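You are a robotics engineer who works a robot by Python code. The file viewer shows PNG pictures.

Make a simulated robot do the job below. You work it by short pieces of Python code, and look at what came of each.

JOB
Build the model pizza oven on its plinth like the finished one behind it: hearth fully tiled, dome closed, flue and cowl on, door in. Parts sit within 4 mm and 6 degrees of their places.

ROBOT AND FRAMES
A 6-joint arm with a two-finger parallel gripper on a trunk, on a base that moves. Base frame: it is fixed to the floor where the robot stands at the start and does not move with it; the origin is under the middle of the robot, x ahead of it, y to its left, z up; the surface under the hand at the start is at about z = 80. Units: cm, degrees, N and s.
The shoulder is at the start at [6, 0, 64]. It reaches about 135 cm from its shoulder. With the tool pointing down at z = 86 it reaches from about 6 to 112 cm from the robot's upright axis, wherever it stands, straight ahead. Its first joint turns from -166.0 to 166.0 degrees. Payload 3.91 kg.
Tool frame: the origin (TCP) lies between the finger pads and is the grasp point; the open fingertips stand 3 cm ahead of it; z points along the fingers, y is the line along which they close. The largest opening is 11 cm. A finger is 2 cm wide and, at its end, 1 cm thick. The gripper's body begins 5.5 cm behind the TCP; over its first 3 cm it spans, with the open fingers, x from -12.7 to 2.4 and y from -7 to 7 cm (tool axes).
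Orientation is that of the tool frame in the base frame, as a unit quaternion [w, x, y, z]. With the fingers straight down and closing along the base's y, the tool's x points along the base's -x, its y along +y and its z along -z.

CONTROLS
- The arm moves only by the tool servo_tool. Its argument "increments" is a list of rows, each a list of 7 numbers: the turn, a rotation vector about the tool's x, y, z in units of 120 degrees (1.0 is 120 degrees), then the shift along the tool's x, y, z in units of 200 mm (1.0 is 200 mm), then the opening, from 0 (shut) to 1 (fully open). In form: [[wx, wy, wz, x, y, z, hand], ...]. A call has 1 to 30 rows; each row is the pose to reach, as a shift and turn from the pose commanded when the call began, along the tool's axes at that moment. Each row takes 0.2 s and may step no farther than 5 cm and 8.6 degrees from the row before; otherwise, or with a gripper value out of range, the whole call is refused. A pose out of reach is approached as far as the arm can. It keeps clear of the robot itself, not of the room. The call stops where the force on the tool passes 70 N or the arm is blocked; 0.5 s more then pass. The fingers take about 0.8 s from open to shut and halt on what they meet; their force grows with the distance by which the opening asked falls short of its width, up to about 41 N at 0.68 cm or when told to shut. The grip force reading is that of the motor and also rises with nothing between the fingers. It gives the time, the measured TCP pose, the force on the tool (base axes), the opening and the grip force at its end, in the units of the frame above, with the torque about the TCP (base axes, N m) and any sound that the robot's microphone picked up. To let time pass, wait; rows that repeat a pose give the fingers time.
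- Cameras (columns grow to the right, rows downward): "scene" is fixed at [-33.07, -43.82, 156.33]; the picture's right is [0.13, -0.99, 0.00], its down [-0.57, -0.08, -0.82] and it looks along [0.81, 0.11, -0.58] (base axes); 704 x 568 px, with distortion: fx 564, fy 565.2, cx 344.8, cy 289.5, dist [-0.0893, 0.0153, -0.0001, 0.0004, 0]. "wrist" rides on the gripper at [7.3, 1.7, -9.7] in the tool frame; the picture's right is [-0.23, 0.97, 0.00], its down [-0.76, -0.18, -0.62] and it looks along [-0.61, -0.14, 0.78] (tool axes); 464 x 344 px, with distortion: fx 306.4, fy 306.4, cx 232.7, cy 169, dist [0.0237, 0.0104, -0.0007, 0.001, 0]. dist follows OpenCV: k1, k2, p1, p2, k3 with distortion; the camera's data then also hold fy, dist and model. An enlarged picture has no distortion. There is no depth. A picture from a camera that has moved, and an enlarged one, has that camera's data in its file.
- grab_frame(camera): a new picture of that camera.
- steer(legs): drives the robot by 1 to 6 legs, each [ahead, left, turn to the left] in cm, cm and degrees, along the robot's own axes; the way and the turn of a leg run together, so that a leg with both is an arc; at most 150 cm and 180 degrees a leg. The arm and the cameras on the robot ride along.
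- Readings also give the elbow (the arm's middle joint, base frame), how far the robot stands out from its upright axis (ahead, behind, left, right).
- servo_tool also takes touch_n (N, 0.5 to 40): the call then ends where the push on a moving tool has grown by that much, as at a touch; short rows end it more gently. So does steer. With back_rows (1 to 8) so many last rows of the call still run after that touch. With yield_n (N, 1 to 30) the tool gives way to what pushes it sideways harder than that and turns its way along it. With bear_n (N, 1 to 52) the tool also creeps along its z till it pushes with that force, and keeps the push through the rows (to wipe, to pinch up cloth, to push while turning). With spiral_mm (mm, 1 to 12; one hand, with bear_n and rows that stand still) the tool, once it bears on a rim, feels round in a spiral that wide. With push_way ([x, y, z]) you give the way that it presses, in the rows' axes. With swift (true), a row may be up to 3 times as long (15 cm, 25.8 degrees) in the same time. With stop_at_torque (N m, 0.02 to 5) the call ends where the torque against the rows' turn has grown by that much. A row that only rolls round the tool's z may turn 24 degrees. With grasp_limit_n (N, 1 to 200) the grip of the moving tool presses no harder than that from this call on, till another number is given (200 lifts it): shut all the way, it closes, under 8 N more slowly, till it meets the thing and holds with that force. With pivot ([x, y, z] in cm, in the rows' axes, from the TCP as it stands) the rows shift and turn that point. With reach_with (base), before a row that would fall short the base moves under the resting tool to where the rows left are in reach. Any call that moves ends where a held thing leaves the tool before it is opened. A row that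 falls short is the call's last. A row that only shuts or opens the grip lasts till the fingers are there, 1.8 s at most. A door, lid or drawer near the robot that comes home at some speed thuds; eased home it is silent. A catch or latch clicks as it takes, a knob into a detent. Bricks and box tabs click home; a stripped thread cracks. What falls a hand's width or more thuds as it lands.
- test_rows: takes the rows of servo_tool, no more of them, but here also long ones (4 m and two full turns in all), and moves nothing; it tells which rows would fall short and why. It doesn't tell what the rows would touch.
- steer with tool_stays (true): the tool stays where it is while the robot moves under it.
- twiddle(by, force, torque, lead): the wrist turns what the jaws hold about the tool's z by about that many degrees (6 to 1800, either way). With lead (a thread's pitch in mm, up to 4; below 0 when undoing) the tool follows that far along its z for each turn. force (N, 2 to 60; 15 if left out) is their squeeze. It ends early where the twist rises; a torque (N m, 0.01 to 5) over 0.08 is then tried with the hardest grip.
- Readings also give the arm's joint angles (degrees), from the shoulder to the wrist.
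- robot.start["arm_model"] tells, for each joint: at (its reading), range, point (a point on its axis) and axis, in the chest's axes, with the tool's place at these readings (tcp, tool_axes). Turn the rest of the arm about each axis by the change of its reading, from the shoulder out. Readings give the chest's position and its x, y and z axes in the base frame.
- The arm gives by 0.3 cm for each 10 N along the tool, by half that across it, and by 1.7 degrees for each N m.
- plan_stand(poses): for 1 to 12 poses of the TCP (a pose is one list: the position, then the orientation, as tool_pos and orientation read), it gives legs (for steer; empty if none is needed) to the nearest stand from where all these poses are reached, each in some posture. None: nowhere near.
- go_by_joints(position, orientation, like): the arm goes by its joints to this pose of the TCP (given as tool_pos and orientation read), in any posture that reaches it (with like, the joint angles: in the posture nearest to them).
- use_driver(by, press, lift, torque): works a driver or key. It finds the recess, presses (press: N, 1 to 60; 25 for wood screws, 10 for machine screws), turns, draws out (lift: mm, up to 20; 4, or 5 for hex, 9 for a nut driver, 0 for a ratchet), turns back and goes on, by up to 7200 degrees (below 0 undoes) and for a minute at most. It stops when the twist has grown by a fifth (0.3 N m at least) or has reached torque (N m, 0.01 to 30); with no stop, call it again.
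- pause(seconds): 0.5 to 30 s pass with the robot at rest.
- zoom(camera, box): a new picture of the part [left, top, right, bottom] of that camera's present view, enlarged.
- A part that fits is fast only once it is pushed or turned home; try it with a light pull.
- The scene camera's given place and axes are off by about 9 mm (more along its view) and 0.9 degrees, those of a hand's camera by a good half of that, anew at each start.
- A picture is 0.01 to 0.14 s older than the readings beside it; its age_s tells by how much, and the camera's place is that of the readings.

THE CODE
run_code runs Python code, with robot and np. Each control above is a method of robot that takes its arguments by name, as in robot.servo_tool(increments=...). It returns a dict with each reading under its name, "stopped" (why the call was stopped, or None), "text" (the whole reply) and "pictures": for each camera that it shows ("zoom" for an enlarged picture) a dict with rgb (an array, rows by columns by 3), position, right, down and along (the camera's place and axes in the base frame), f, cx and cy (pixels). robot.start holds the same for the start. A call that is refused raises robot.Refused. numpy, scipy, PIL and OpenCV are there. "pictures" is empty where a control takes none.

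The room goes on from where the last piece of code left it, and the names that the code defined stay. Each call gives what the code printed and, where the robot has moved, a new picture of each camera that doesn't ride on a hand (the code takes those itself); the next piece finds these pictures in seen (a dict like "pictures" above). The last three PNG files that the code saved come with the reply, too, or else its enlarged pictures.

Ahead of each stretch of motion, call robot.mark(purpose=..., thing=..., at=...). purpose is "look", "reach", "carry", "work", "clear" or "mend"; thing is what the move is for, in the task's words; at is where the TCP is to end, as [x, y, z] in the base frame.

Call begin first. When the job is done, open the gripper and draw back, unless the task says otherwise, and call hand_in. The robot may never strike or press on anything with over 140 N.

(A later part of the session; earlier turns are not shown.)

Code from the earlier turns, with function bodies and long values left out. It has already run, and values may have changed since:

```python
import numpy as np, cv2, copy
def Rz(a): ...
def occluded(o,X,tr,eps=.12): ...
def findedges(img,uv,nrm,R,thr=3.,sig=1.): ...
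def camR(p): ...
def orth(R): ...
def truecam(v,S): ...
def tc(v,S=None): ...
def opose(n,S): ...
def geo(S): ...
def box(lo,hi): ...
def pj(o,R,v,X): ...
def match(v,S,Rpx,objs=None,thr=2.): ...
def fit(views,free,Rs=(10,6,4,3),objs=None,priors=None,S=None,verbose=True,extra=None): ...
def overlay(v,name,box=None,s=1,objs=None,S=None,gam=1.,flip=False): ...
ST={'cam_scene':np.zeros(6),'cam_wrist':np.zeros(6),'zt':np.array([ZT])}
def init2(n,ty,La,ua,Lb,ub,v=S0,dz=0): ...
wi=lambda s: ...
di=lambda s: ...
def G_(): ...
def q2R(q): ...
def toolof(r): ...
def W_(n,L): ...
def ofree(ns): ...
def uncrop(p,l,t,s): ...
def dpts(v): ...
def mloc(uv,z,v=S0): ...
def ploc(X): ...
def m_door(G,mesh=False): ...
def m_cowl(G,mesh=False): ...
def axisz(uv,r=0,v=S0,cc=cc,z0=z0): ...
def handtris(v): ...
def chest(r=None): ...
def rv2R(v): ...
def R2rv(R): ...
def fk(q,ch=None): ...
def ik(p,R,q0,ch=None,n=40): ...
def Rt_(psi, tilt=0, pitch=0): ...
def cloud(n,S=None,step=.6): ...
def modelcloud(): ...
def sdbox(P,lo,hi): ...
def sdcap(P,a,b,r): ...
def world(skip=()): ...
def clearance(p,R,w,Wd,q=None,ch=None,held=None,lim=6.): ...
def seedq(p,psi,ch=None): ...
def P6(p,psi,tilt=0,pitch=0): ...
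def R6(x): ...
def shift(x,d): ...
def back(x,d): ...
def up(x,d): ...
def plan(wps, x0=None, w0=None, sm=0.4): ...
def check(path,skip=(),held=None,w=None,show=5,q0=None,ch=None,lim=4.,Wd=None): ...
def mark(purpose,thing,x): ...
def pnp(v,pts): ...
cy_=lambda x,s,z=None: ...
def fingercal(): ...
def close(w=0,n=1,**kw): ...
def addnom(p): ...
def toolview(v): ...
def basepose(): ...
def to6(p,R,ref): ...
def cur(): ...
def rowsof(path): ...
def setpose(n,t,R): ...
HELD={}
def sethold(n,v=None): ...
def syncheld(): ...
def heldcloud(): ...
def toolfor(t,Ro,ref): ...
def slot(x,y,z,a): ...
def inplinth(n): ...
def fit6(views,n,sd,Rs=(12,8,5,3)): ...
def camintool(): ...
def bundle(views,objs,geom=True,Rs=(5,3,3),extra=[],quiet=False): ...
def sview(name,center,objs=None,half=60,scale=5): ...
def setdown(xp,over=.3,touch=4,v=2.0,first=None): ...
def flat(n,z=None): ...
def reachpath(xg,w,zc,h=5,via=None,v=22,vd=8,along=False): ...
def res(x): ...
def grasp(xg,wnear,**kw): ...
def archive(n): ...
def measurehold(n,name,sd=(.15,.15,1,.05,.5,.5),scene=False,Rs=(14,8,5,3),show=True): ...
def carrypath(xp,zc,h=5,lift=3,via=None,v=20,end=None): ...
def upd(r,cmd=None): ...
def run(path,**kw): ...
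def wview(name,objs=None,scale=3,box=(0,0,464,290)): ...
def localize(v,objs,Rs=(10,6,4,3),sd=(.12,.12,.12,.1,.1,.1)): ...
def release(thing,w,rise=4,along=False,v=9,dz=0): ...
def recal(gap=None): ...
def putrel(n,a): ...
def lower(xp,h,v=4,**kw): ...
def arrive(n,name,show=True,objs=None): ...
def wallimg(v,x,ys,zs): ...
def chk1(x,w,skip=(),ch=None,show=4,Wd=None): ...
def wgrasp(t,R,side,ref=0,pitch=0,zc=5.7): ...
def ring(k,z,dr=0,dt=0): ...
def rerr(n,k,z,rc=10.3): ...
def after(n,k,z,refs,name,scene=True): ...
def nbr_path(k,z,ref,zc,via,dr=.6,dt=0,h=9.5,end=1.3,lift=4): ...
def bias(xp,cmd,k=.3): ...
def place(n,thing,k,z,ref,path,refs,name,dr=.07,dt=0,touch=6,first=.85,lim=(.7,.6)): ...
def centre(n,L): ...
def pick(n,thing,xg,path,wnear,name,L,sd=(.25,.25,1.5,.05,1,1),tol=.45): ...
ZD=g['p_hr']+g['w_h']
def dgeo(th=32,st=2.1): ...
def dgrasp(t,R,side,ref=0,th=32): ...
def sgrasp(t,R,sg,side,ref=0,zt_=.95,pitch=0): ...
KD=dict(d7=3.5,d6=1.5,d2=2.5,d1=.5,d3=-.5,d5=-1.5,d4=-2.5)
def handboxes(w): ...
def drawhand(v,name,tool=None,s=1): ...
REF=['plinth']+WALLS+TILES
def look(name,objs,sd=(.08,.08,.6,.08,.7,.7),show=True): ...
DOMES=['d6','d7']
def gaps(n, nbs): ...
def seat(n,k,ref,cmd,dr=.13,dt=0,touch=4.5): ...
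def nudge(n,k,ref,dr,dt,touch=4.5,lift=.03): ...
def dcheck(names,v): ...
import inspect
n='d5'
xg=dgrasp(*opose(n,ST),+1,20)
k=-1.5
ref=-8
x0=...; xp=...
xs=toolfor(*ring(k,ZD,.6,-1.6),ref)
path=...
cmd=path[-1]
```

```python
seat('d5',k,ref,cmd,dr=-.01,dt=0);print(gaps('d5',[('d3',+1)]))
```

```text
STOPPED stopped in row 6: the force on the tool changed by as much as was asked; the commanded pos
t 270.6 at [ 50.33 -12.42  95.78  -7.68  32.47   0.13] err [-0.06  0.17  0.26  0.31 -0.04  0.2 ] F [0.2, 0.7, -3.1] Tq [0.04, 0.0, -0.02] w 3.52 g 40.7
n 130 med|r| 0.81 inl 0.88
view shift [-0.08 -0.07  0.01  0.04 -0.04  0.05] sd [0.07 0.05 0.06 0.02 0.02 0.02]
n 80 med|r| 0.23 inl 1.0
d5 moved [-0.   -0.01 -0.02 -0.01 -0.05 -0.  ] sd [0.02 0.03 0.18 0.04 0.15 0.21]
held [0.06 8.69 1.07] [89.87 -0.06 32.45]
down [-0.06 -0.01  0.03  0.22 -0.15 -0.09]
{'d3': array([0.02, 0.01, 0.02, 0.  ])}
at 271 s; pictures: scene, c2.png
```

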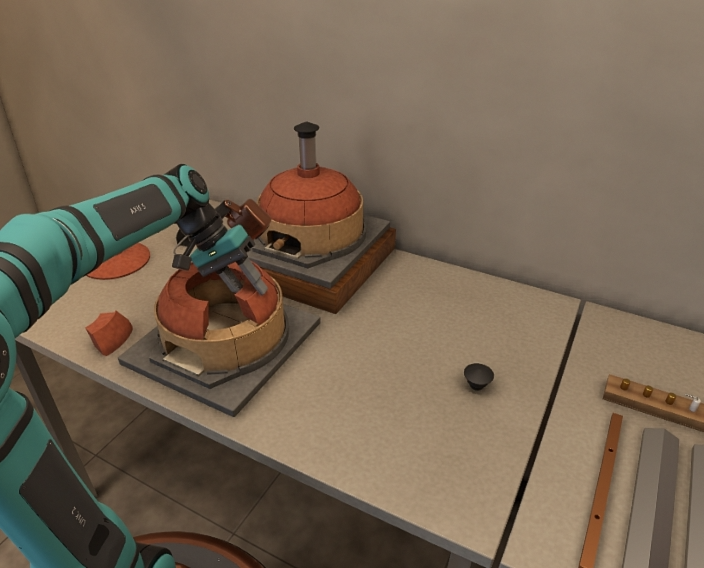

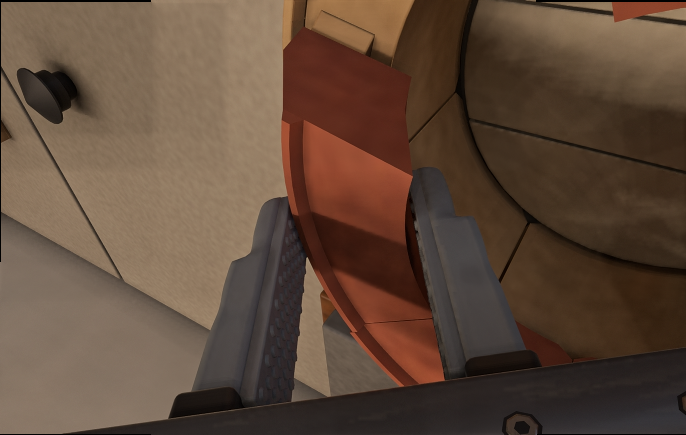

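```python
release('dome piece',5.0,5,along=True)
flat('d5',ZD);HELD.clear();v=wview('d5e');localize(v,REF);DOMES.append('d5');s=dcheck(DOMES,v)
for n in DOMES: flat(n,ZD)
overlay(v,'c1',[0,0,1400,900],.7)
n='d4'
xg=dgrasp(*opose(n,ST),+1,-10);xa=back(xg,5.5);print(xg,xa,cur())
x0=cur()
via1=P6([50,-2,103.5],-8,32.3)
via2=P6([48.5,14,101],-10,32)
path=plan([(via1,5.4,16),(via2,5.8,20),(up(xa,.6),5.8,16),(back(xg,2),5.6,10),(xg,5.4,6)]);print(len(path))
check(path,show=8)
```

```text
t 273.1 at [50.71 -9.77 99.98 -8.12 32.47 -0.24] err [-0.03  0.04 -0.09 -0.4  -0.07 -0.28] F [-0.2, 0.6, 0.4] Tq [-0.02, 0.02, 0.0] w 4.99 g 0.1
n 104 med|r| 0.46 inl 0.92
view shift [ 0.   -0.07 -0.02  0.07 -0.03  0.03] sd [0.09 0.1  0.09 0.04 0.05 0.04]
n 567 med|r| 0.19 inl 0.96
d6 [ 0.13 -0.1   0.02 -0.02 -0.2  -0.06]
d7 [ 0.06  0.01  0.01  0.43  0.11 -0.05]
d2 [ 0.12  0.08  0.04  0.94 -0.45 -0.14]
d1 [0.02 0.   0.01 0.26 0.16 0.07]
d3 [ 0.1   0.    0.08  0.17  0.04 -0.08]
d5 [-0.11  0.02  0.05  0.81 -0.13  0.16]
[ 48.64  20.21  85.7  -10.5   32.     0.  ] [ 49.17  23.07  90.36 -10.5   32.     0.  ] [ 50.78  -9.8  100.02  -8.18  32.46  -0.32]
17
rows 17 ikerr 0.01 jmargin [128.  71.  29. 132.  15. 121.] | F+/d4 0.98@16, f+/d4 0.99@16, f-/d4 1.01@16, f+/table 1.12@16, F-/d4 1.54@16, F+/table 2.7@16, f+/d2 3.1@4, f+/d5 3.11@0
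at 273 s; pictures: scene, c1.png
```

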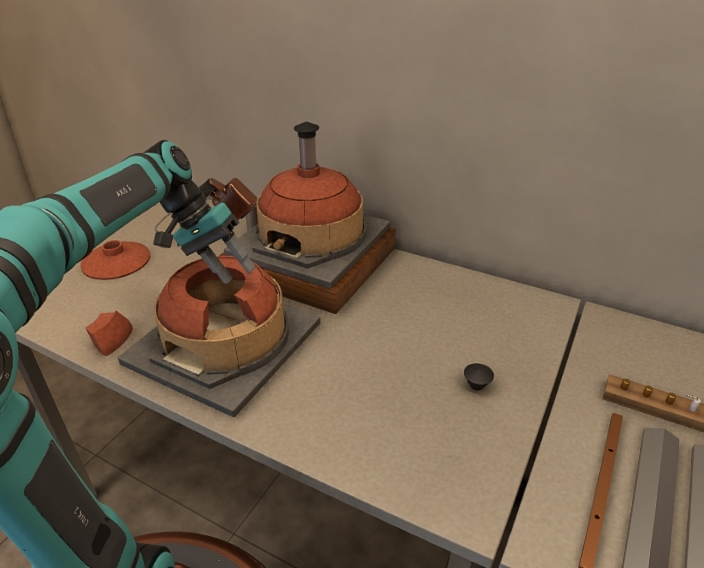

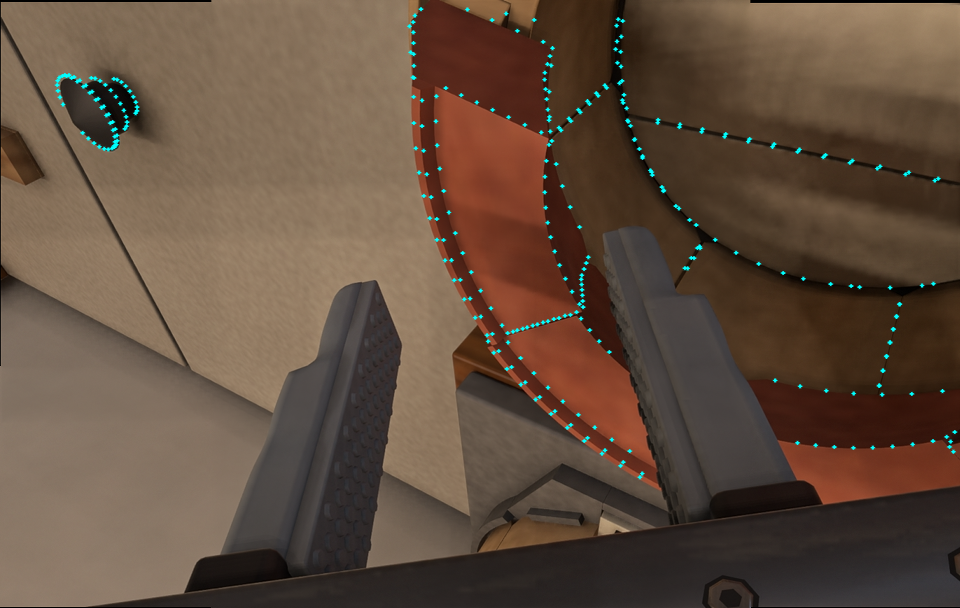

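```python
print(pick(n,'dome piece',xg,path,4.4,n,None,sd=(.3,.3,2,.2,1.5,2.5)))
k=-2.5;ref=-59;KD['d4']=k
if HELD:
    xp=toolfor(*ring(k,ZD,.9,0),ref);xs=toolfor(*ring(k,ZD,2.4,0),ref);x0=cur();print(xp,xs)
    path=plan([(up(x0,4),0,10),(P6([46.5,18,100],-18,32.3),0,20),(P6([42.5,8,103.5],-36,32.4),0,22),(P6([42,-5,103],-54,32.4),0,20),(up(xs,5.5),0,14),(up(xs,3.2),0,10),(up(xp,1.2),0,6)]);print(len(path))
    check(path,skip=('d4',),held=heldcloud(),w=3.5,show=10)
    chk1(toolfor(*ring(k,ZD,.06,0),ref),5.0,('d4',))
```

```text
t 277.3 at [ 48.55  20.32  85.69 -10.27  31.82   0.28] err [-0.08  0.11 -0.    0.23 -0.18  0.28] F [1.5, -1.0, -0.6] Tq [0.03, 0.03, 0.02] w 5.45 g 0.0
n 97 med|r| 0.17 inl 1.0
view shift [-0.01  0.02  0.01  0.03  0.05  0.09] sd [0.09 0.08 0.08 0.02 0.02 0.02]
off [-0.05  0.16  0.08  0.25 -0.17  0.3 ]
t 278.7 at [ 48.51  20.1   85.68 -10.42  32.28   0.07] err [-0.12 -0.1  -0.02  0.08  0.28  0.07] F [-0.3, 0.8, 0.2] Tq [-0.01, 0.02, -0.04] w 3.54 g 41.1 mean force: [0.03, 0.68, -0.2]
n 79 med|r| 0.23 inl 0.99
d4 moved [-0.23 -0.2   0.96  0.14  0.06  0.94] sd [0.03 0.04 0.2  0.05 0.15 0.25]
held [0.07 8.66 1.03] [89.29  0.59 33.21]
True
[ 44.74  -9.69  95.86 -60.14  33.22   0.12] [ 43.45 -10.46  95.86 -60.14  33.22   0.12]
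18
rows 18 ikerr 0.01 jmargin [129.  70.  29. 142.   5. 117.] | held/d5 0.34@17, held/d7 0.4@17, held/arch 0.7@17, held/w5 0.7@17, F+/d5 1.27@17, f+/d5 1.47@17, F+/d7 1.55@17, f+/d7 1.71@17, f+/table 2.1@0, held/d2 2.55@7
rows 1 ikerr 0.0 jmargin [160.  75.  32. 146.  13. 116.] | F+/d5 1.39@0, f+/d5 1.51@0, F+/d7 1.62@0, f+/d7 1.71@0
at 279 s; pictures: scene, c2.png, c1.png
```

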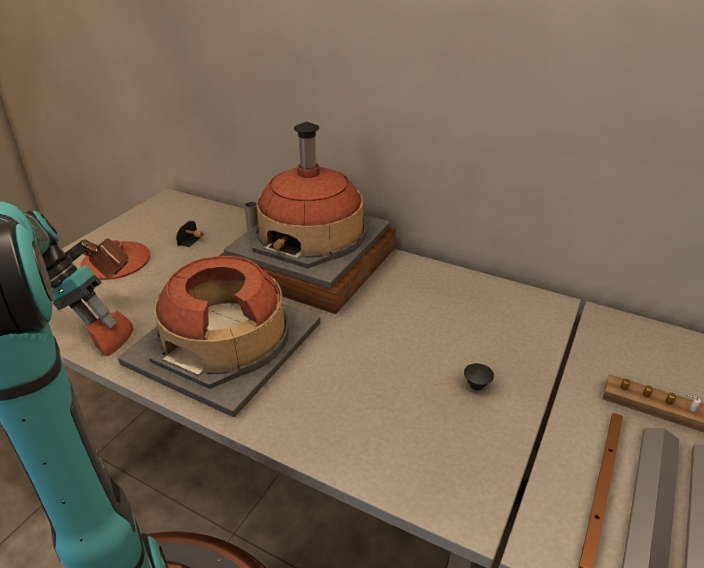

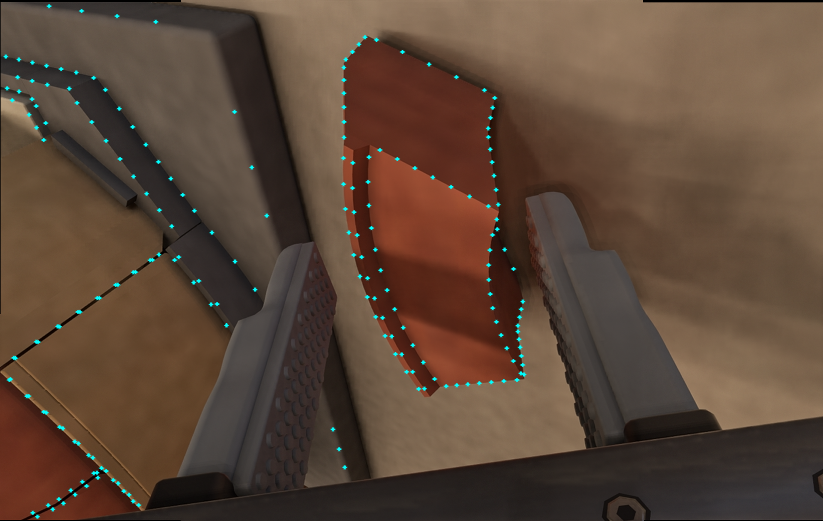

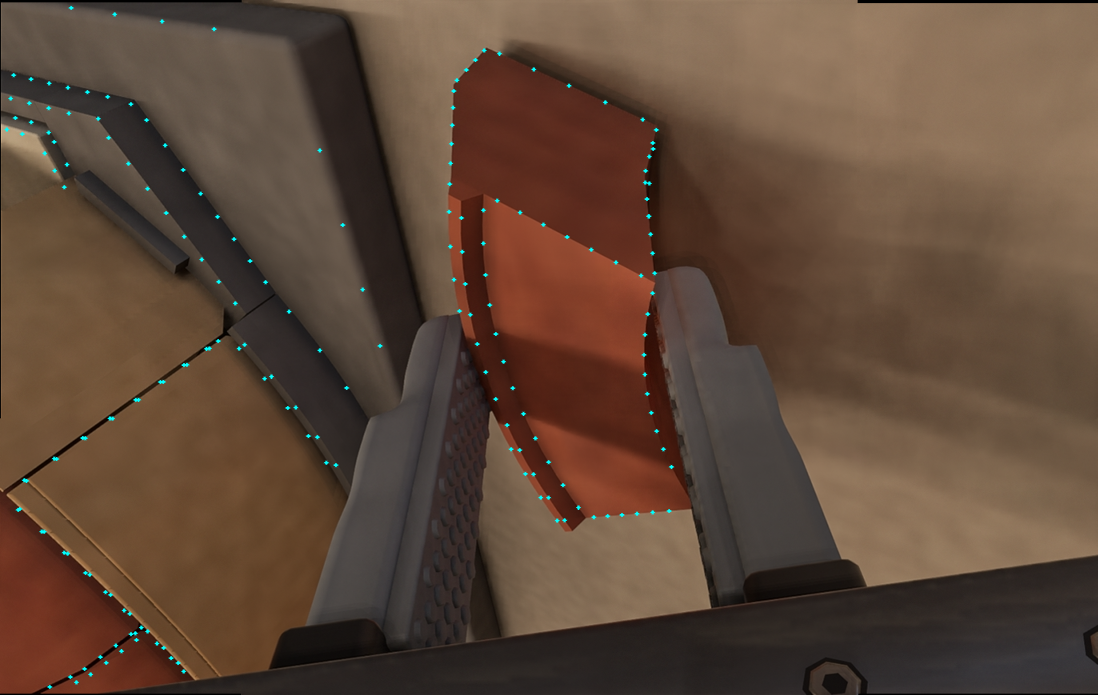

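```python
path=plan([(up(x0,4),0,10),(P6([48,18,99.5],-18,31),0,20),(P6([47,9,103],-36,29),0,22),(P6([45,-3,103],-54,29),0,20),(up(xs,5.3),0,14),(up(xs,3.2),0,10),(up(xp,1.2),0,6)]);print(len(path))
check(path,skip=('d4',),held=heldcloud(),w=3.5,show=12)
print(robot.test_rows(increments=[[float(a) for a in row] for row in rowsof(path)])['text'])
print([ (j['range'],j['at']) for j in robot.start['arm_model']['joints']] if 'joints' in robot.start['arm_model'] else robot.start['arm_model'])
```

```text
18
rows 18 ikerr 0.01 jmargin [129.  72.  29. 142.   8. 116.] | held/d5 0.34@17, held/d7 0.4@17, held/arch 0.7@17, held/w5 0.7@17, F+/d5 1.27@17, f+/d5 1.47@17, F+/d7 1.55@17, held/d2 1.66@7, f+/d7 1.71@17, f+/table 2.09@0, f+/w5 3.21@17, f+/arch 3.25@17
every row is in reach
{'at': [-10.71, -6.86, 0.0, 88.91, -0.03, 97.84, 10.67], 'range': [[-164.0, 164.0], [-84.0, 118.0], [0.0, 0.0], [2.0, 147.0], [-164.0, 164.0], [-115.0, 115.0], [-172.0, 172.0]], 'point': [[-0.12, -0.01, -14.93], [-0.15, -0.02, 0.07], [-2.28, -0.42, 17.72], [-2.74, -0.5, 59.47], [13.66, 2.61, 66.51], [49.86, 9.46, 71.74], [49.89, 9.46, 64.74]], 'axis': [[0.0024, 0.0003, -1.0], [-0.1859, 0.9826, -0.0002], [0.0, 0.0, 0.0], [-0.1859, 0.9826, -0.0002], [0.9728, 0.1841, 0.1406], [-0.1858, 0.9826, -0.0007], [0.0043, 0.0001, -1.0]], 'slides': [False, False, False, False, False, False, False], 'tcp': [49.95, 9.46, 51.24], 'tool_axes': [[-1.0, -0.0008, -0.0043], [-0.0008, 1.0, 0.0001], [0.0043, 0.0001, -1.0]]}
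at 279 s; pictures: scene
```

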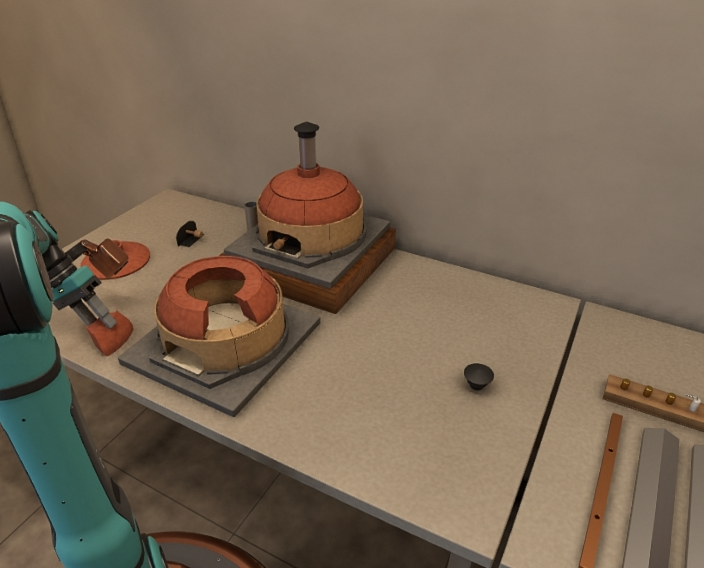

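```python
path=plan([(up(x0,4),0,10),(P6([48,18.5,100],-18,31),0,20),(P6([47,9.5,103.7],-36,30),0,22),(P6([45,-3,103.4],-54,30),0,20),(up(xs,5.3),0,14),(up(xs,3.2),0,10),(up(xp,1.2),0,5)]);print(len(path))
check(path,skip=('d4',),held=heldcloud(),w=3.5,show=12)
mark('carry','dome piece',toolfor(*ring(k,ZD,.06,0),ref));r=run(path);cmd=path[-1]
v=look('d4c',REF+DOMES);print(rerr('d4',k,ZD),gaps('d4',[('d5',+1),('d7',-1)]))
```

```text
19
rows 19 ikerr 0.01 jmargin [129.  72.  29. 142.   7. 116.] | held/d5 0.34@18, held/d7 0.4@18, held/w5 0.7@18, held/arch 0.7@18, F+/d5 1.27@18, f+/d5 1.47@18, F+/d7 1.55@18, f+/d7 1.71@18, f+/table 2.09@0, held/d2 2.34@7, f+/w5 3.21@18, f+/arch 3.25@18
t 283.5 at [ 44.68  -9.79  96.91 -60.31  33.08   0.25] err [-0.06 -0.1  -0.15 -0.17 -0.14  0.13] F [0.9, -0.6, -2.6] Tq [0.02, -0.06, 0.04] w 3.54 g 41.2
n 135 med|r| 0.39 inl 0.96
view shift [-0.09 -0.01 -0.04 -0.02 -0.1   0.04] sd [0.06 0.06 0.07 0.02 0.02 0.02]
n 72 med|r| 0.2 inl 1.0
d4 moved [-0.    0.01  0.06 -0.    0.   -0.04] sd [0.02 0.04 0.18 0.04 0.15 0.24]
held [0.08 8.66 1.04] [89.24  0.63 33.18]
[ 1.07  0.12  1.09 -0.21 -0.02  0.07] {'d5': array([0.33, 0.4 , 0.28, 0.35]), 'd7': array([0.61, 0.57, 0.63, 0.6 ])}
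at 284 s; pictures: scene, c1.png
```

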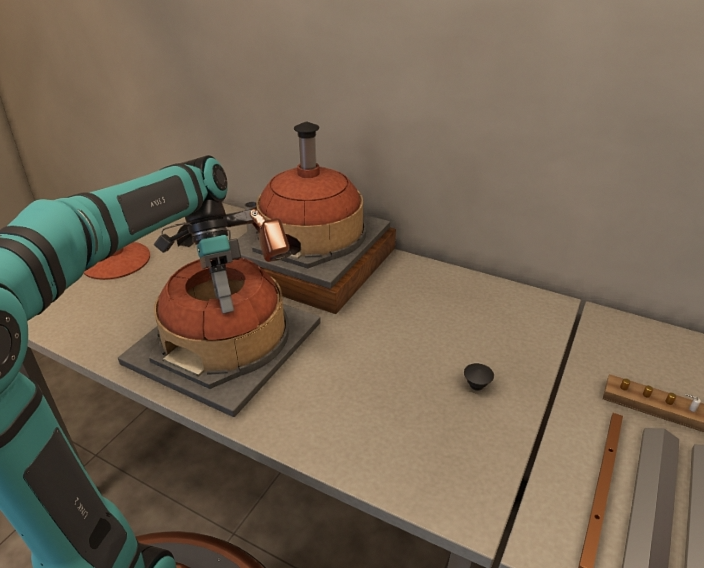

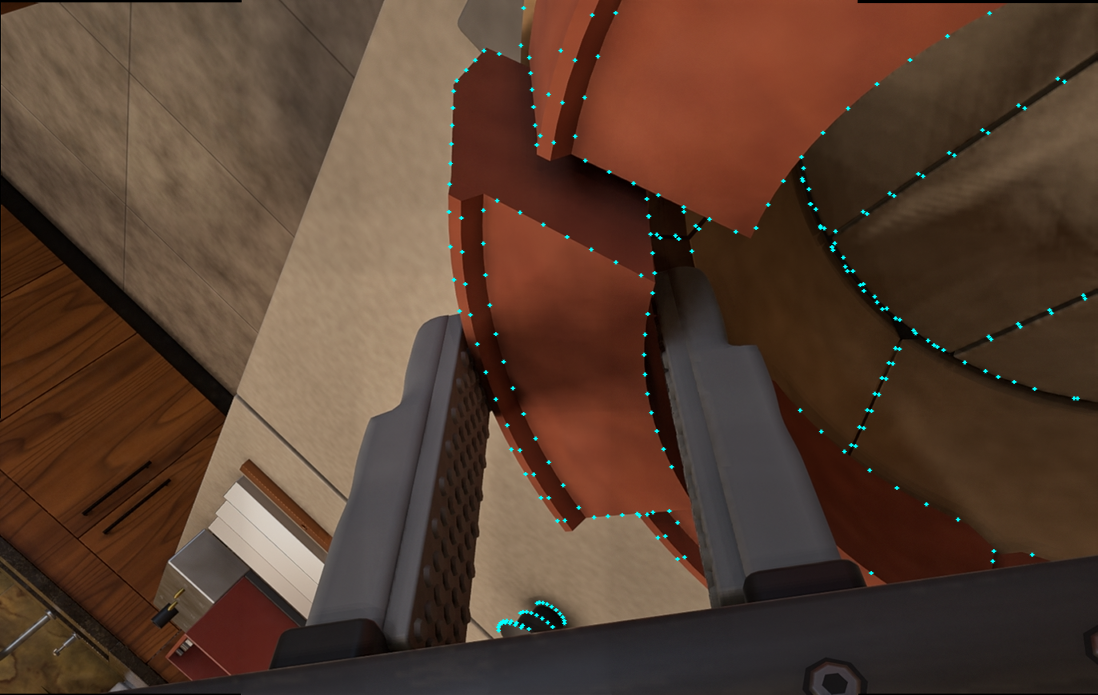

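```python
seat('d4',k,ref,cmd,dr=.02,dt=-.02);print(gaps('d4',[('d5',+1),('d7',-1)]))
```

```text
STOPPED stopped in row 6: the force on the tool changed by as much as was asked; the commanded pos
t 285.5 at [ 45.51  -9.05  95.7  -60.42  33.05   0.26] err [ 0.05  0.24  0.14 -0.14 -0.1   0.12] F [-0.4, -1.0, -1.8] Tq [-0.04, -0.04, 0.06] w 3.54 g 40.8
n 106 med|r| 1.0 inl 0.64
view shift [ 0.03 -0.01  0.06  0.    0.04  0.21] sd [0.1  0.07 0.1  0.03 0.05 0.03]
n 54 med|r| 0.12 inl 0.98
d4 moved [-0.01  0.01 -0.04 -0.01 -0.11 -0.1 ] sd [0.03 0.04 0.25 0.05 0.23 0.28]
held [0.09 8.66 1.05] [89.21  0.51 33.08]
down [-0.13 -0.23  0.04 -0.27 -0.24  0.05]
{'d5': array([0.1 , 0.17, 0.04, 0.11]), 'd7': array([-0.22, -0.26, -0.18, -0.22])}
at 285 s; pictures: scene, c2.png
```

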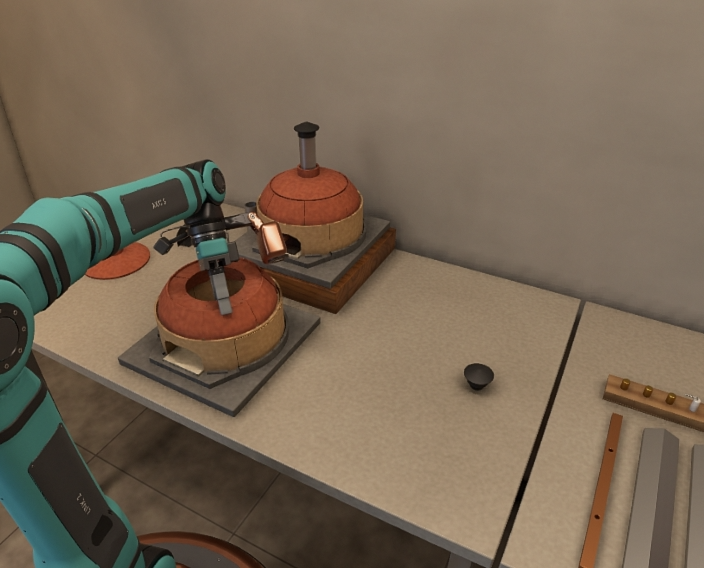

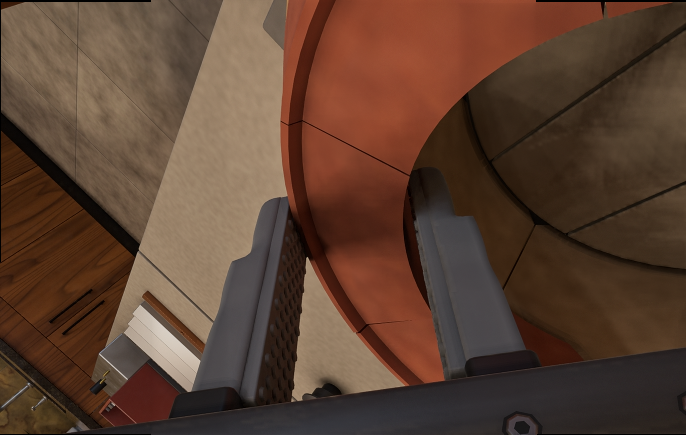

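```python
v=wview('d4g');localize(v,REF);print('view',v.get('name'))
sv=sview('s',W_('plinth',(0,0,12)),half=65,scale=6)
names=DOMES+['d4']
for n in names:
    if len(ST['o_'+n])==4: ST['o_'+n]=np.r_[ST['o_'+n],0,0]
fit([v,sv],[('o_'+n,None) for n in names],Rs=(14,10,6,4,3),objs=names,priors={'o_'+n:(ST['o_'+n].copy(),np.array([.25,.25,1.5,.15,.7,.7])) for n in names})
for n in names: print(n,rerr(n,KD[n],ZD))
overlay(v,'c1',[0,0,1400,900],.9);overlay(sv,'c2',None,1.3) if True else None
```

```text
n 70 med|r| 0.83 inl 0.76
view shift [-0.05 -0.01 -0.06 -0.03 -0.09 -0.  ] sd [0.1  0.1  0.1  0.04 0.05 0.04]
view d4g
n 529 med|r| 0.2 inl 0.96
d6 [ 0.13 -0.06  0.02  0.21 -0.06 -0.08]
d7 [ 0.09 -0.08  0.03  0.18 -0.26 -0.05]
d2 [ 0.12  0.05  0.03  0.8  -0.44 -0.14]
d1 [ 0.03  0.04  0.01  0.57 -0.07 -0.04]
d3 [ 0.11 -0.02  0.03  0.05  0.26 -0.05]
d5 [-0.09  0.03 -0.    0.59  0.2  -0.22]
d4 [ 0.   -0.11  0.02 -0.15  0.03 -0.19]
at 285 s; pictures: c1.png, c2.png
```

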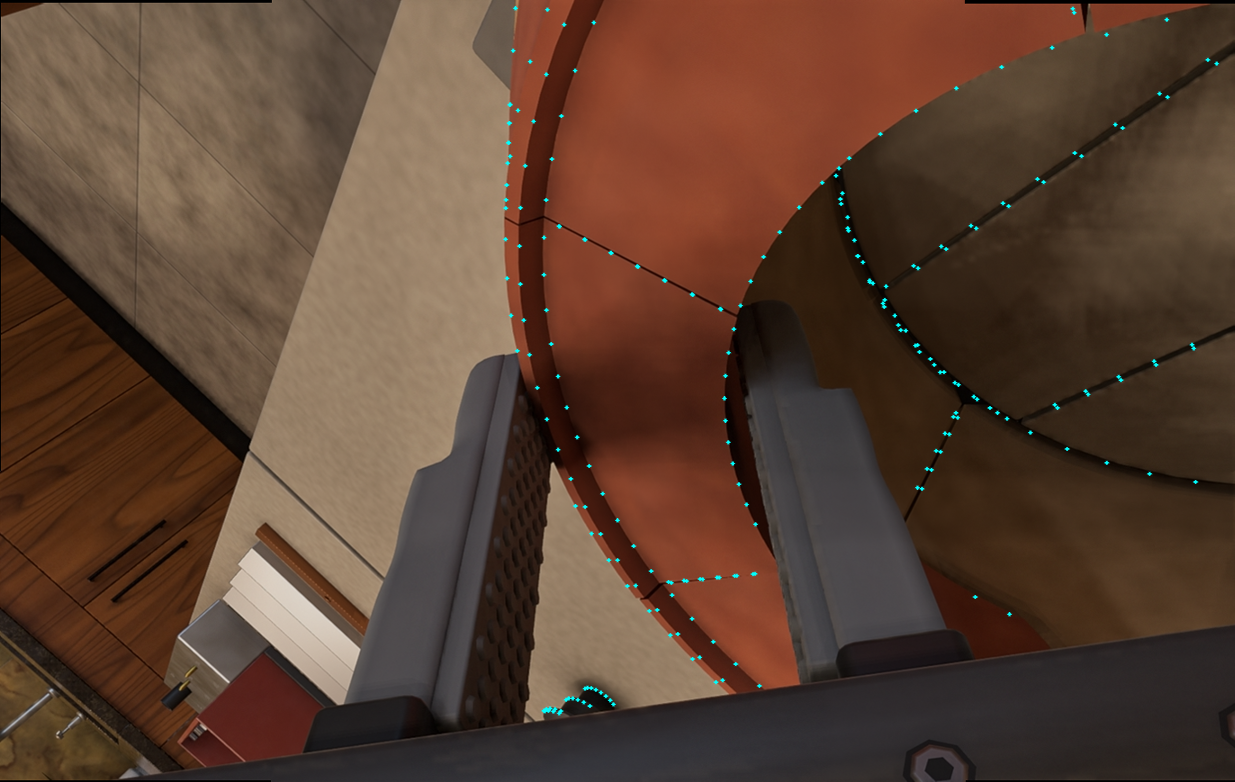

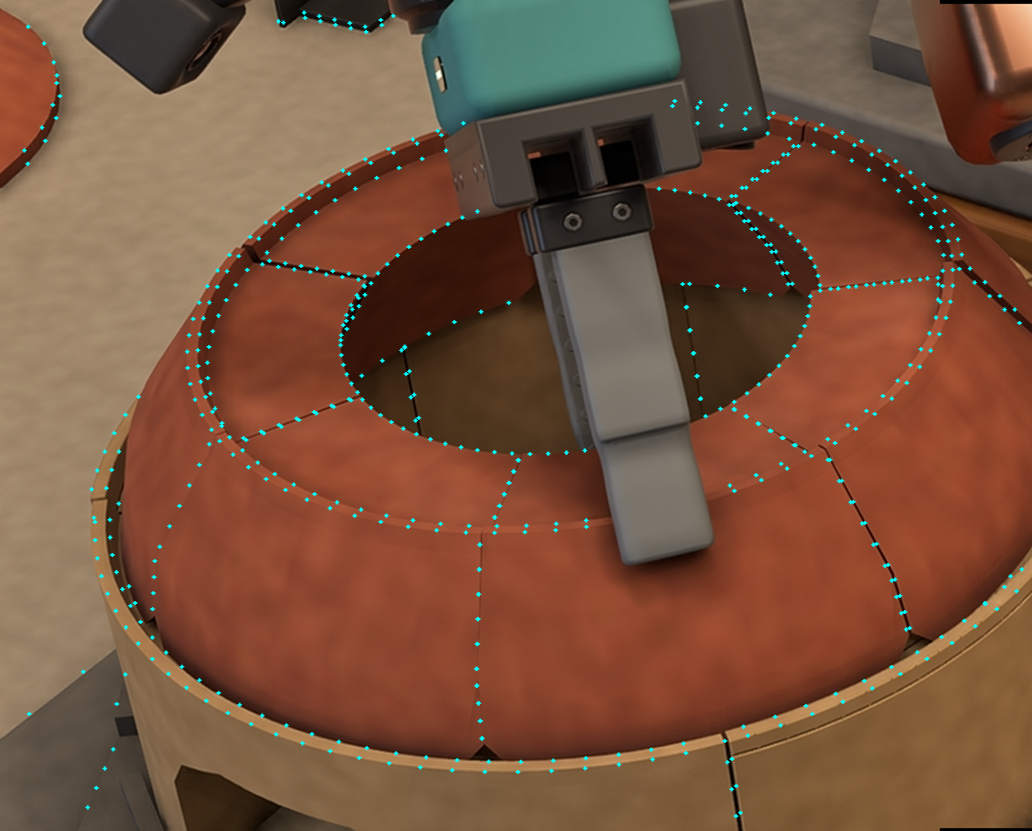

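```python
release('dome piece',5.0,5,along=True)
flat('d4',ZD);HELD.clear();v=wview('d4e');localize(v,REF);DOMES.append('d4');s=dcheck(DOMES,v)
for n in DOMES: flat(n,ZD)
overlay(v,'c1',[0,0,1400,900],.7)
g=geo(ST);print({k:round(float(x),2) for k,x in g.items() if k[0] in 'cfk' or k.startswith('d_')})
print({k:x for k,x in ST.items() if not k.startswith('o_') and not k.startswith('v_')}.keys())
sc=sview('cap',W_('cap',(0,0,2)),half=55,scale=6);overlay(sc,'c2',None,1.3)
```

```text
t 287.4 at [ 47.76  -7.75 100.06 -60.34  33.11   0.23] err [-0.1   0.02 -0.04  0.1   0.06 -0.01] F [0.6, -0.2, 0.4] Tq [-0.02, -0.01, 0.0] w 5.02 g 0.0
n 126 med|r| 0.64 inl 0.83
view shift [-0.07 -0.01  0.07  0.06 -0.06  0.06] sd [0.1  0.09 0.09 0.05 0.04 0.04]
n 628 med|r| 0.17 inl 0.97
d6 [ 0.12 -0.06  0.02  0.24 -0.1  -0.09]
d7 [ 0.09 -0.04  0.02 -0.25  0.05 -0.11]
d2 [ 0.13  0.05  0.04  0.79 -0.55 -0.23]
d1 [ 0.03  0.05  0.01  0.64 -0.08 -0.06]
d3 [ 0.11 -0.01  0.03  0.03  0.32  0.05]
d5 [-0.06  0.    0.04  0.6   0.17 -0.3 ]
d4 [ 0.04 -0.09  0.03 -0.11  0.07 -0.03]
{'d_bi': 7.91, 'd_bo': 11.76, 'd_mo': 11.23, 'd_zm': 2.18, 'd_to': 9.25, 'd_hl': 4.91, 'd_li': 9.0, 'd_h': 4.52, 'd_ti': 5.69, 'd_mi': 7.13, 'd_gap': 0.0, 'd_ch': 0.62, 'c_R': 8.7, 'c_e': 0.51, 'c_ro': 2.5, 'c_ri': 2.03, 'c_h0': 2.81, 'c_h': 4.61, 'f_ro': 1.8, 'f_ri': 1.55, 'f_h': 9.06, 'k_R': 2.8, 'k_h1': 3.13, 'k_e': 0.2, 'k_hs': 1.52, 'k_rs': 2.0, 'k_rp': 1.37, 'k_h': 4.6, 'd_lb': 8.85}
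dict_keys(['cam_scene', 'cam_wrist', 'zt', 'g_p_hs', 'g_p_hr', 'g_p_hm', 'g_p_Ri', 'g_p_Rr', 'g_p_Ro', 'g_p_r1', 'g_p_r2', 'g_p_rw', 'g_p_rh', 'g_p_cw', 'g_p_xcb', 'g_p_xc', 'g_p_xo', 'g_p_cy', 'g_p_xf', 'g_p_xb', 'g_p_w', 'g_w_ri', 'g_w_ro', 'g_w_rl', 'g_w_h', 'g_w_hl', 'g_w_gap', 'g_w_ch', 'g_w_r1', 'g_w_r2', 'g_w_rw', 'g_w_rh', 'g_d_bi', 'g_d_bo', 'g_d_mo', 'g_d_zm', 'g_d_to', 'g_d_hl', 'g_d_li', 'g_d_h', 'g_d_ti', 'g_d_mi', 'g_d_gap', 'g_d_ch', 'g_t_h', 'g_t_R', 'g_t_b0', 'g_t_m0', 'g_t_m1', 'g_t_f0', 'g_t_f1', 'g_t_ra', 'g_t_rb', 'g_c_R', 'g_c_e', 'g_c_ro', 'g_c_ri', 'g_c_h0', 'g_c_h', 'g_f_ro', 'g_f_ri', 'g_f_h', 'g_o_pw', 'g_o_h1', 'g_o_y2', 'g_o_h2', 'g_o_y3', 'g_o_h3', 'g_o_fw', 'g_o_fl', 'g_o_ft', 'g_o_kz', 'g_o_k0', 'g_o_k1', 'g_o_pt', 'g_o_kr', 'g_k_R', 'g_k_h1', 'g_k_e', 'g_k_hs', 'g_k_rs', 'g_k_rp', 'g_k_h', 'g_w_rb', 'g_d_lb'])
at 287 s; pictures: scene, c1.png, c2.png
```

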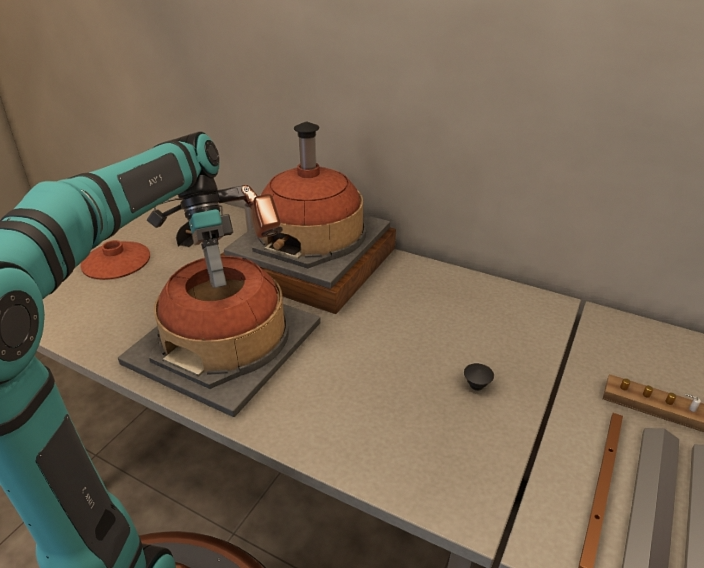

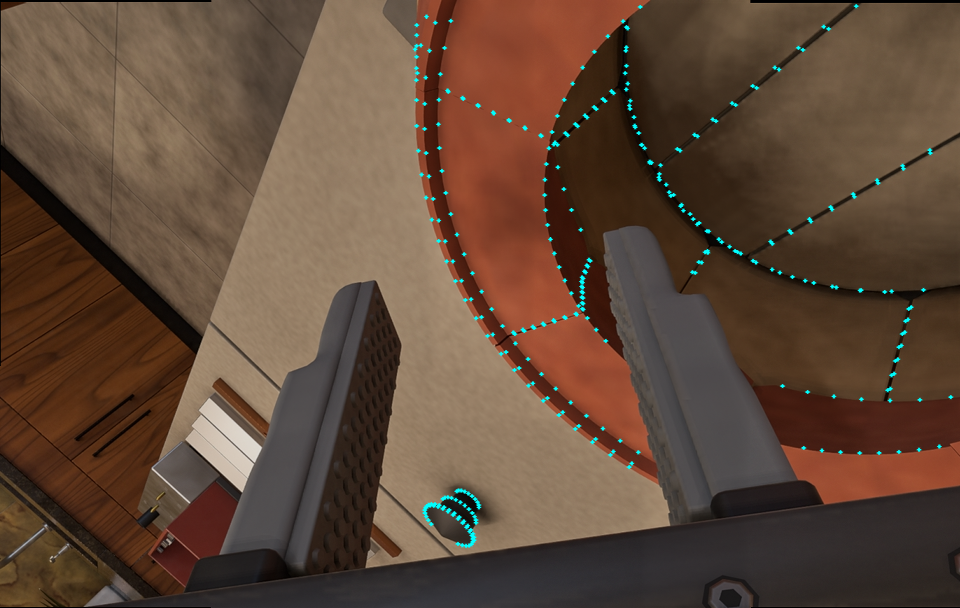

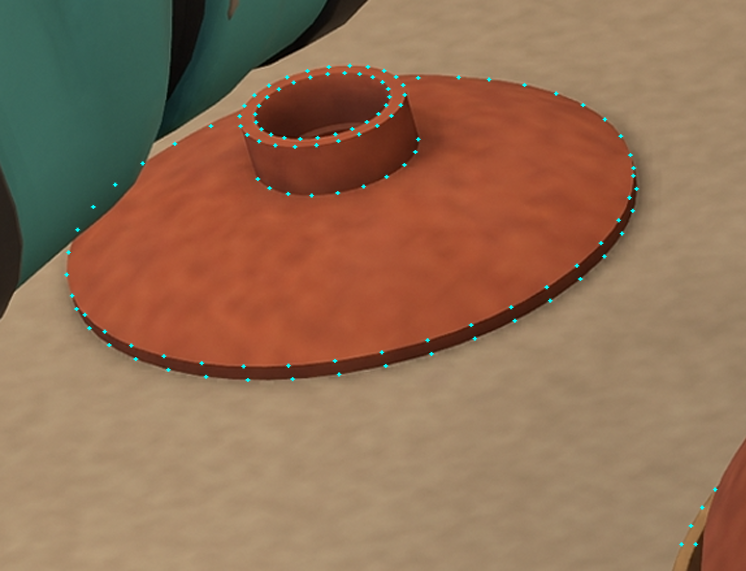

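```python
zt=ST['zt'] if np.isscalar(ST['zt']) else float(np.ravel(ST['zt'])[0])
Wd=world();print([w[0] if isinstance(w,(tuple,list)) else w for w in (Wd.keys() if hasattr(Wd,'keys') else Wd)])
pf=W_('flue',(0,0,0));print(pf,ploc(pf))
for psi in (-140,-110,-20,20,45,70,100,130,160):
    for pitch in (0,):
        print(psi,pitch,end=' ');chk1(P6(pf+[0,0,8.6],psi,0,pitch),6.0,('flue',))
```

```text
['plinth', 'w1', 'w2', 'w3', 'w4', 'w5', 'arch', 'd1', 'd2', 'd3', 'd4', 'd5', 'd6', 'd7', 'tback', 'tmid', 'tfront', 'trect', 'cap', 'flue', 'door', 'cowl', 'model', 'edge', 'roomwall']
[95.13 -0.12 80.04] [39.   20.87  0.  ]
-140 0 rows 1 ikerr 0.0 jmargin [164.  87.  66. 164.  33.  32.] | over/model -3.16@0, f+/model 1.9@0, F+/model 2.41@0, cam/roomwall 3.0@0
-110 0 rows 1 ikerr 0.0 jmargin [164.  87.  66. 164.  33.  62.] | over/model -3.33@0, f-/model 3.71@0, f+/model 3.79@0
-20 0 rows 1 ikerr 0.0 jmargin [164.  87.  66. 164.  33. 152.] | over/roomwall -0.73@0, f-/model 0.69@0, body/model 1.3@0, F-/model 1.64@0
20 0 rows 1 ikerr 0.0 jmargin [164.  87.  66. 164.  33. 152.] | over/roomwall -0.23@0, cam/model 0.83@0, f-/model 1.09@0, F-/model 1.89@0
45 0 rows 1 ikerr 0.0 jmargin [164.  87.  66. 164.  33. 127.] | cam/model -1.02@0, brk/model 1.24@0, f-/model 2.19@0, F-/model 2.59@0
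70 0 rows 1 ikerr 0.0 jmargin [164.  87.  66. 164.  33. 102.] | cam/model -1.61@0, brk/model 0.88@0, f+/model 3.71@0, f-/model 3.79@0
100 0 rows 1 ikerr 0.0 jmargin [164.  87.  66. 164.  33.  72.] | cam/model -0.62@0, brk/model 1.48@0, f+/model 1.86@0, F+/model 2.32@0
130 0 rows 1 ikerr 0.0 jmargin [164.  87.  66. 164.  33.  42.] | f+/model 0.74@0, body/model 1.19@0, F+/model 1.71@0, cam/roomwall 2.03@0
160 0 rows 1 ikerr 0.0 jmargin [164.  87.  66. 164.  33.  12.] | f+/model 0.69@0, cam/roomwall 0.85@0, body/model 1.3@0, F+/model 1.64@0
at 287 s; pictures: none, as the robot has not moved
```

```python
for psi in (60,70,80):
    for pitch in (12,18,24):
        print(psi,pitch,end=' ');chk1(P6(pf+[0,0,8.6],psi,0,pitch),5.6,('flue',))
pc=W_('cap',(0,0,0));xg=P6(pc+[0,0,6.1],15);x0=cur()
path=plan([(P6([53,-1,103],-45,25),5.6,16),(P6([70,21,98],-2,6),7.2,22),(up(xg,5),7.2,16),(up(xg,2),7,10),(xg,6.8,6)]);print(len(path))
check(path,show=8)
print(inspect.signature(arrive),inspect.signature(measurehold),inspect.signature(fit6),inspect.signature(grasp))
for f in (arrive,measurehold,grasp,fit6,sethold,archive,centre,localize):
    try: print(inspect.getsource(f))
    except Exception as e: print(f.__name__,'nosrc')
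```

```text
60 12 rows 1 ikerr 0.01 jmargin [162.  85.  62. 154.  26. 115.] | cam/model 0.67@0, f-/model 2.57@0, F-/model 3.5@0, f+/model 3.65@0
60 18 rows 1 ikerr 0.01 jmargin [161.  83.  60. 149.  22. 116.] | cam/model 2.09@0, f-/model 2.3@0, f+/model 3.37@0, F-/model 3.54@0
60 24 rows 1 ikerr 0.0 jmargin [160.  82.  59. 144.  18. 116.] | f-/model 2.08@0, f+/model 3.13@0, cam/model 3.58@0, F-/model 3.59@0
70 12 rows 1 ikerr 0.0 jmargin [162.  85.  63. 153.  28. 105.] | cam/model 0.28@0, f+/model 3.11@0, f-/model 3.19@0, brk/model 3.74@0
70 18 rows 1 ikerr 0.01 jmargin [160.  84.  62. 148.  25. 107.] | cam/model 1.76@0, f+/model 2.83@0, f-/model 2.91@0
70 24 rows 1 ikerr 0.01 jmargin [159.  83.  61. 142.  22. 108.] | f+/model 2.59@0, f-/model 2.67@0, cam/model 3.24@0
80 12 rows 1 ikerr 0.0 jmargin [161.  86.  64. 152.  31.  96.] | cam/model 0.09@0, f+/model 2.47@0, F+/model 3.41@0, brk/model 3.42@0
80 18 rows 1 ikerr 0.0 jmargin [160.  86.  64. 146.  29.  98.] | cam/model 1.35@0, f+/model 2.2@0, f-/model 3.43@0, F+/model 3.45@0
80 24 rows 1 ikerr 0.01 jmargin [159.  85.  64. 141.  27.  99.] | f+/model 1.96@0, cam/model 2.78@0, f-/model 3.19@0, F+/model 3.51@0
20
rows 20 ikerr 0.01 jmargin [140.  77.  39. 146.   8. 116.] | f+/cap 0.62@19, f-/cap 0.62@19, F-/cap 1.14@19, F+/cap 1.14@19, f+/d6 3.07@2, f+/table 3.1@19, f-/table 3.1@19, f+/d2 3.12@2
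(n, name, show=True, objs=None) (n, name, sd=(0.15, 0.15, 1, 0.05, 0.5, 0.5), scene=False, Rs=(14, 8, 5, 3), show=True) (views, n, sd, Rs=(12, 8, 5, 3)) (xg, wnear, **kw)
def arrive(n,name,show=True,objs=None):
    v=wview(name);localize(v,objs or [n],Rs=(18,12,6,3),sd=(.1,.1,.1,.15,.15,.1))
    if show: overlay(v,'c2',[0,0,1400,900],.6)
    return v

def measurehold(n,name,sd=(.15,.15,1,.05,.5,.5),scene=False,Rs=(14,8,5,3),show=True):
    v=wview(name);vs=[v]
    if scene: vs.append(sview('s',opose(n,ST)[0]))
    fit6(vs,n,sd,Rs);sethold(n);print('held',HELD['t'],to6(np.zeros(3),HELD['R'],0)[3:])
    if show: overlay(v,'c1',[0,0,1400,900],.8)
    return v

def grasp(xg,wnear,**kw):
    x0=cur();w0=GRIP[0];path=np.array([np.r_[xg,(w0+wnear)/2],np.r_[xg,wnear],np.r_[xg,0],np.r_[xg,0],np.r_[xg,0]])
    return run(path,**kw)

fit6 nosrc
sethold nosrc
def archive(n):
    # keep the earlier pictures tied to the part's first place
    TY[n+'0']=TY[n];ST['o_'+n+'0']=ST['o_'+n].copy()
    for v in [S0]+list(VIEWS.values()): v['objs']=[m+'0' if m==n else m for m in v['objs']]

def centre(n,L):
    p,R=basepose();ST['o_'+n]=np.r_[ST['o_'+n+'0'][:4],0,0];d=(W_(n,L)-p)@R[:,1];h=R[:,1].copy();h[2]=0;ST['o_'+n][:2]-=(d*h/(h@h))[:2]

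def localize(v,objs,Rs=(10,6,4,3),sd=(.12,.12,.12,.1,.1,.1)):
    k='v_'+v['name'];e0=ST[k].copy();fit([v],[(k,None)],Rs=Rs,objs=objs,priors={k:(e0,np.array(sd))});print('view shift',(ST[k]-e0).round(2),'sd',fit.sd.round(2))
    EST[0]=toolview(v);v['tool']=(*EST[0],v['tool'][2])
at 287 s; pictures: none, as the robot has not moved
```

```python
n='cap';mark('reach','dome cap',xg);r=run(path)
v=wview('capa');e0=ST['o_cap'].copy()
fit([v],[('o_cap',[0,1])],Rs=(18,12,6,3),objs=['cap']);print(e0,ST['o_cap'],cur()-xg)
overlay(v,'c2',[0,0,1400,900],.8)
```

```text
t 292.2 at [77.89 32.52 85.99 15.29 -0.26 -0.24] err [-0.09  0.42 -0.15  0.29 -0.26 -0.24] F [-0.4, -1.0, 0.6] Tq [-0.04, -0.01, -0.01] w 6.88 g 0.2
n 76 med|r| 0.54 inl 0.92
[77.98 32.1   0.    0.  ] [77.83 32.02  0.    0.  ] [-0.09  0.42 -0.15  0.29 -0.26 -0.24]
at 292 s; pictures: scene, c2.png
```

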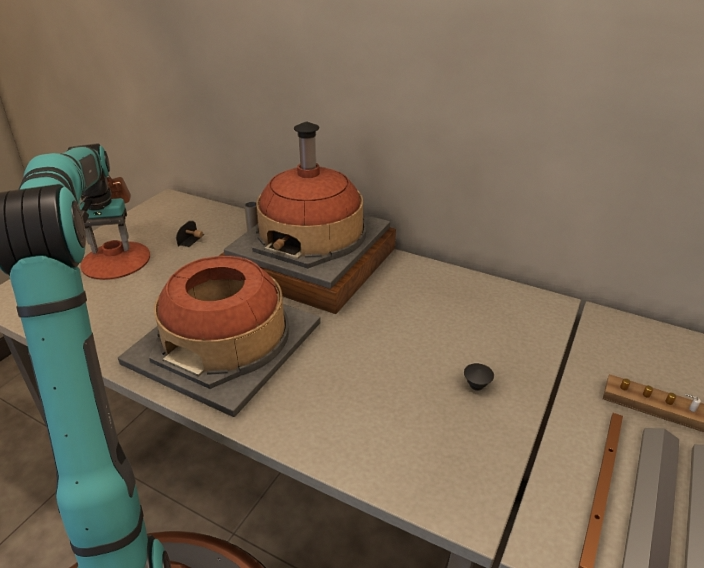

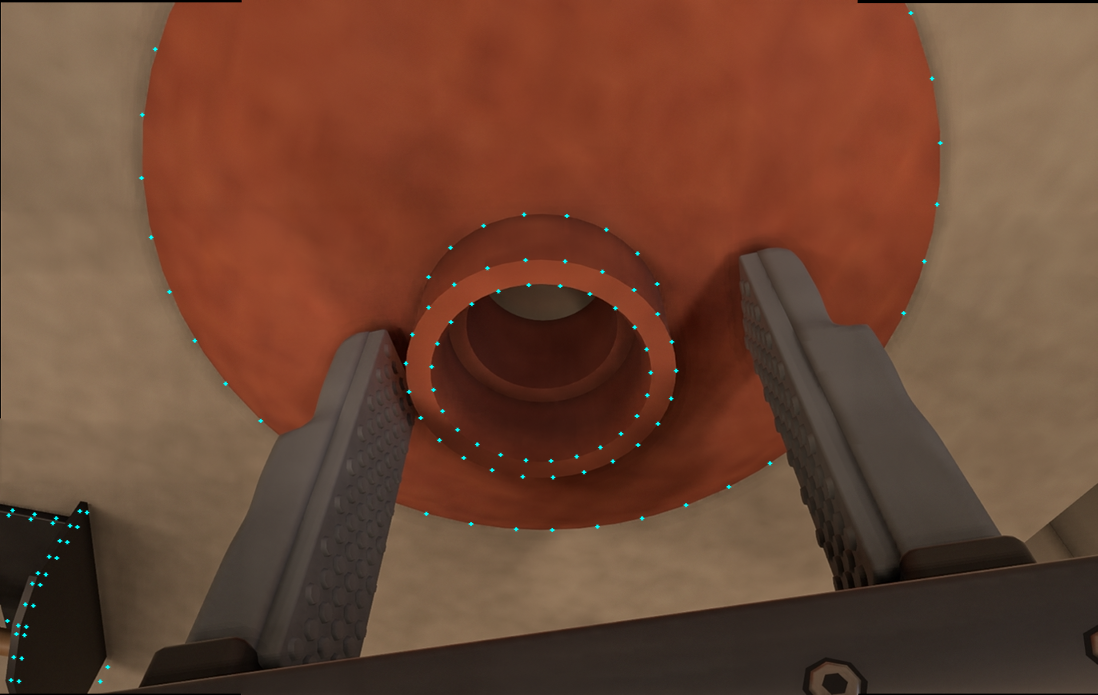

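```python
xg=P6(W_('cap',(0,0,0))+[0,0,6.15],15)
localize(v,['cap'],Rs=(6,3),sd=(.05,.05,.1,.1,.1,.1));archive('cap')
r=grasp(xg,5.8)
centre('cap',(0,0,3.8))
v=measurehold('cap','capb',sd=(.3,.3,.001,.1,1.5,1.5),Rs=(24,16,10,6,3))
print(ST['o_cap'])
```

```text
n 76 med|r| 0.42 inl 0.97
view shift [-0.02 -0.   -0.   -0.01 -0.    0.02] sd [0.04 0.04 0.1  0.01 0.02 0.02]
t 293.8 at [77.85 31.99 86.16 14.86  0.13  0.28] err [ 0.03 -0.04 -0.03 -0.14  0.13  0.28] F [0.2, 0.1, 1.5] Tq [-0.6, -0.05, 0.05] w 4.95 g 40.9 mean force: [-0.39, 0.18, 0.82]
n 66 med|r| 0.35 inl 0.98
cap moved [ 0.07  0.04  0.   -0.03  0.14 -0.16] sd [0.01 0.01 0.   0.02 0.1  0.11]
held [-0.09  0.03  6.14] [14.85  0.33 -0.39]
[77.91 32.02  0.   -0.03  0.14 -0.16]
at 294 s; pictures: scene, c1.png
```

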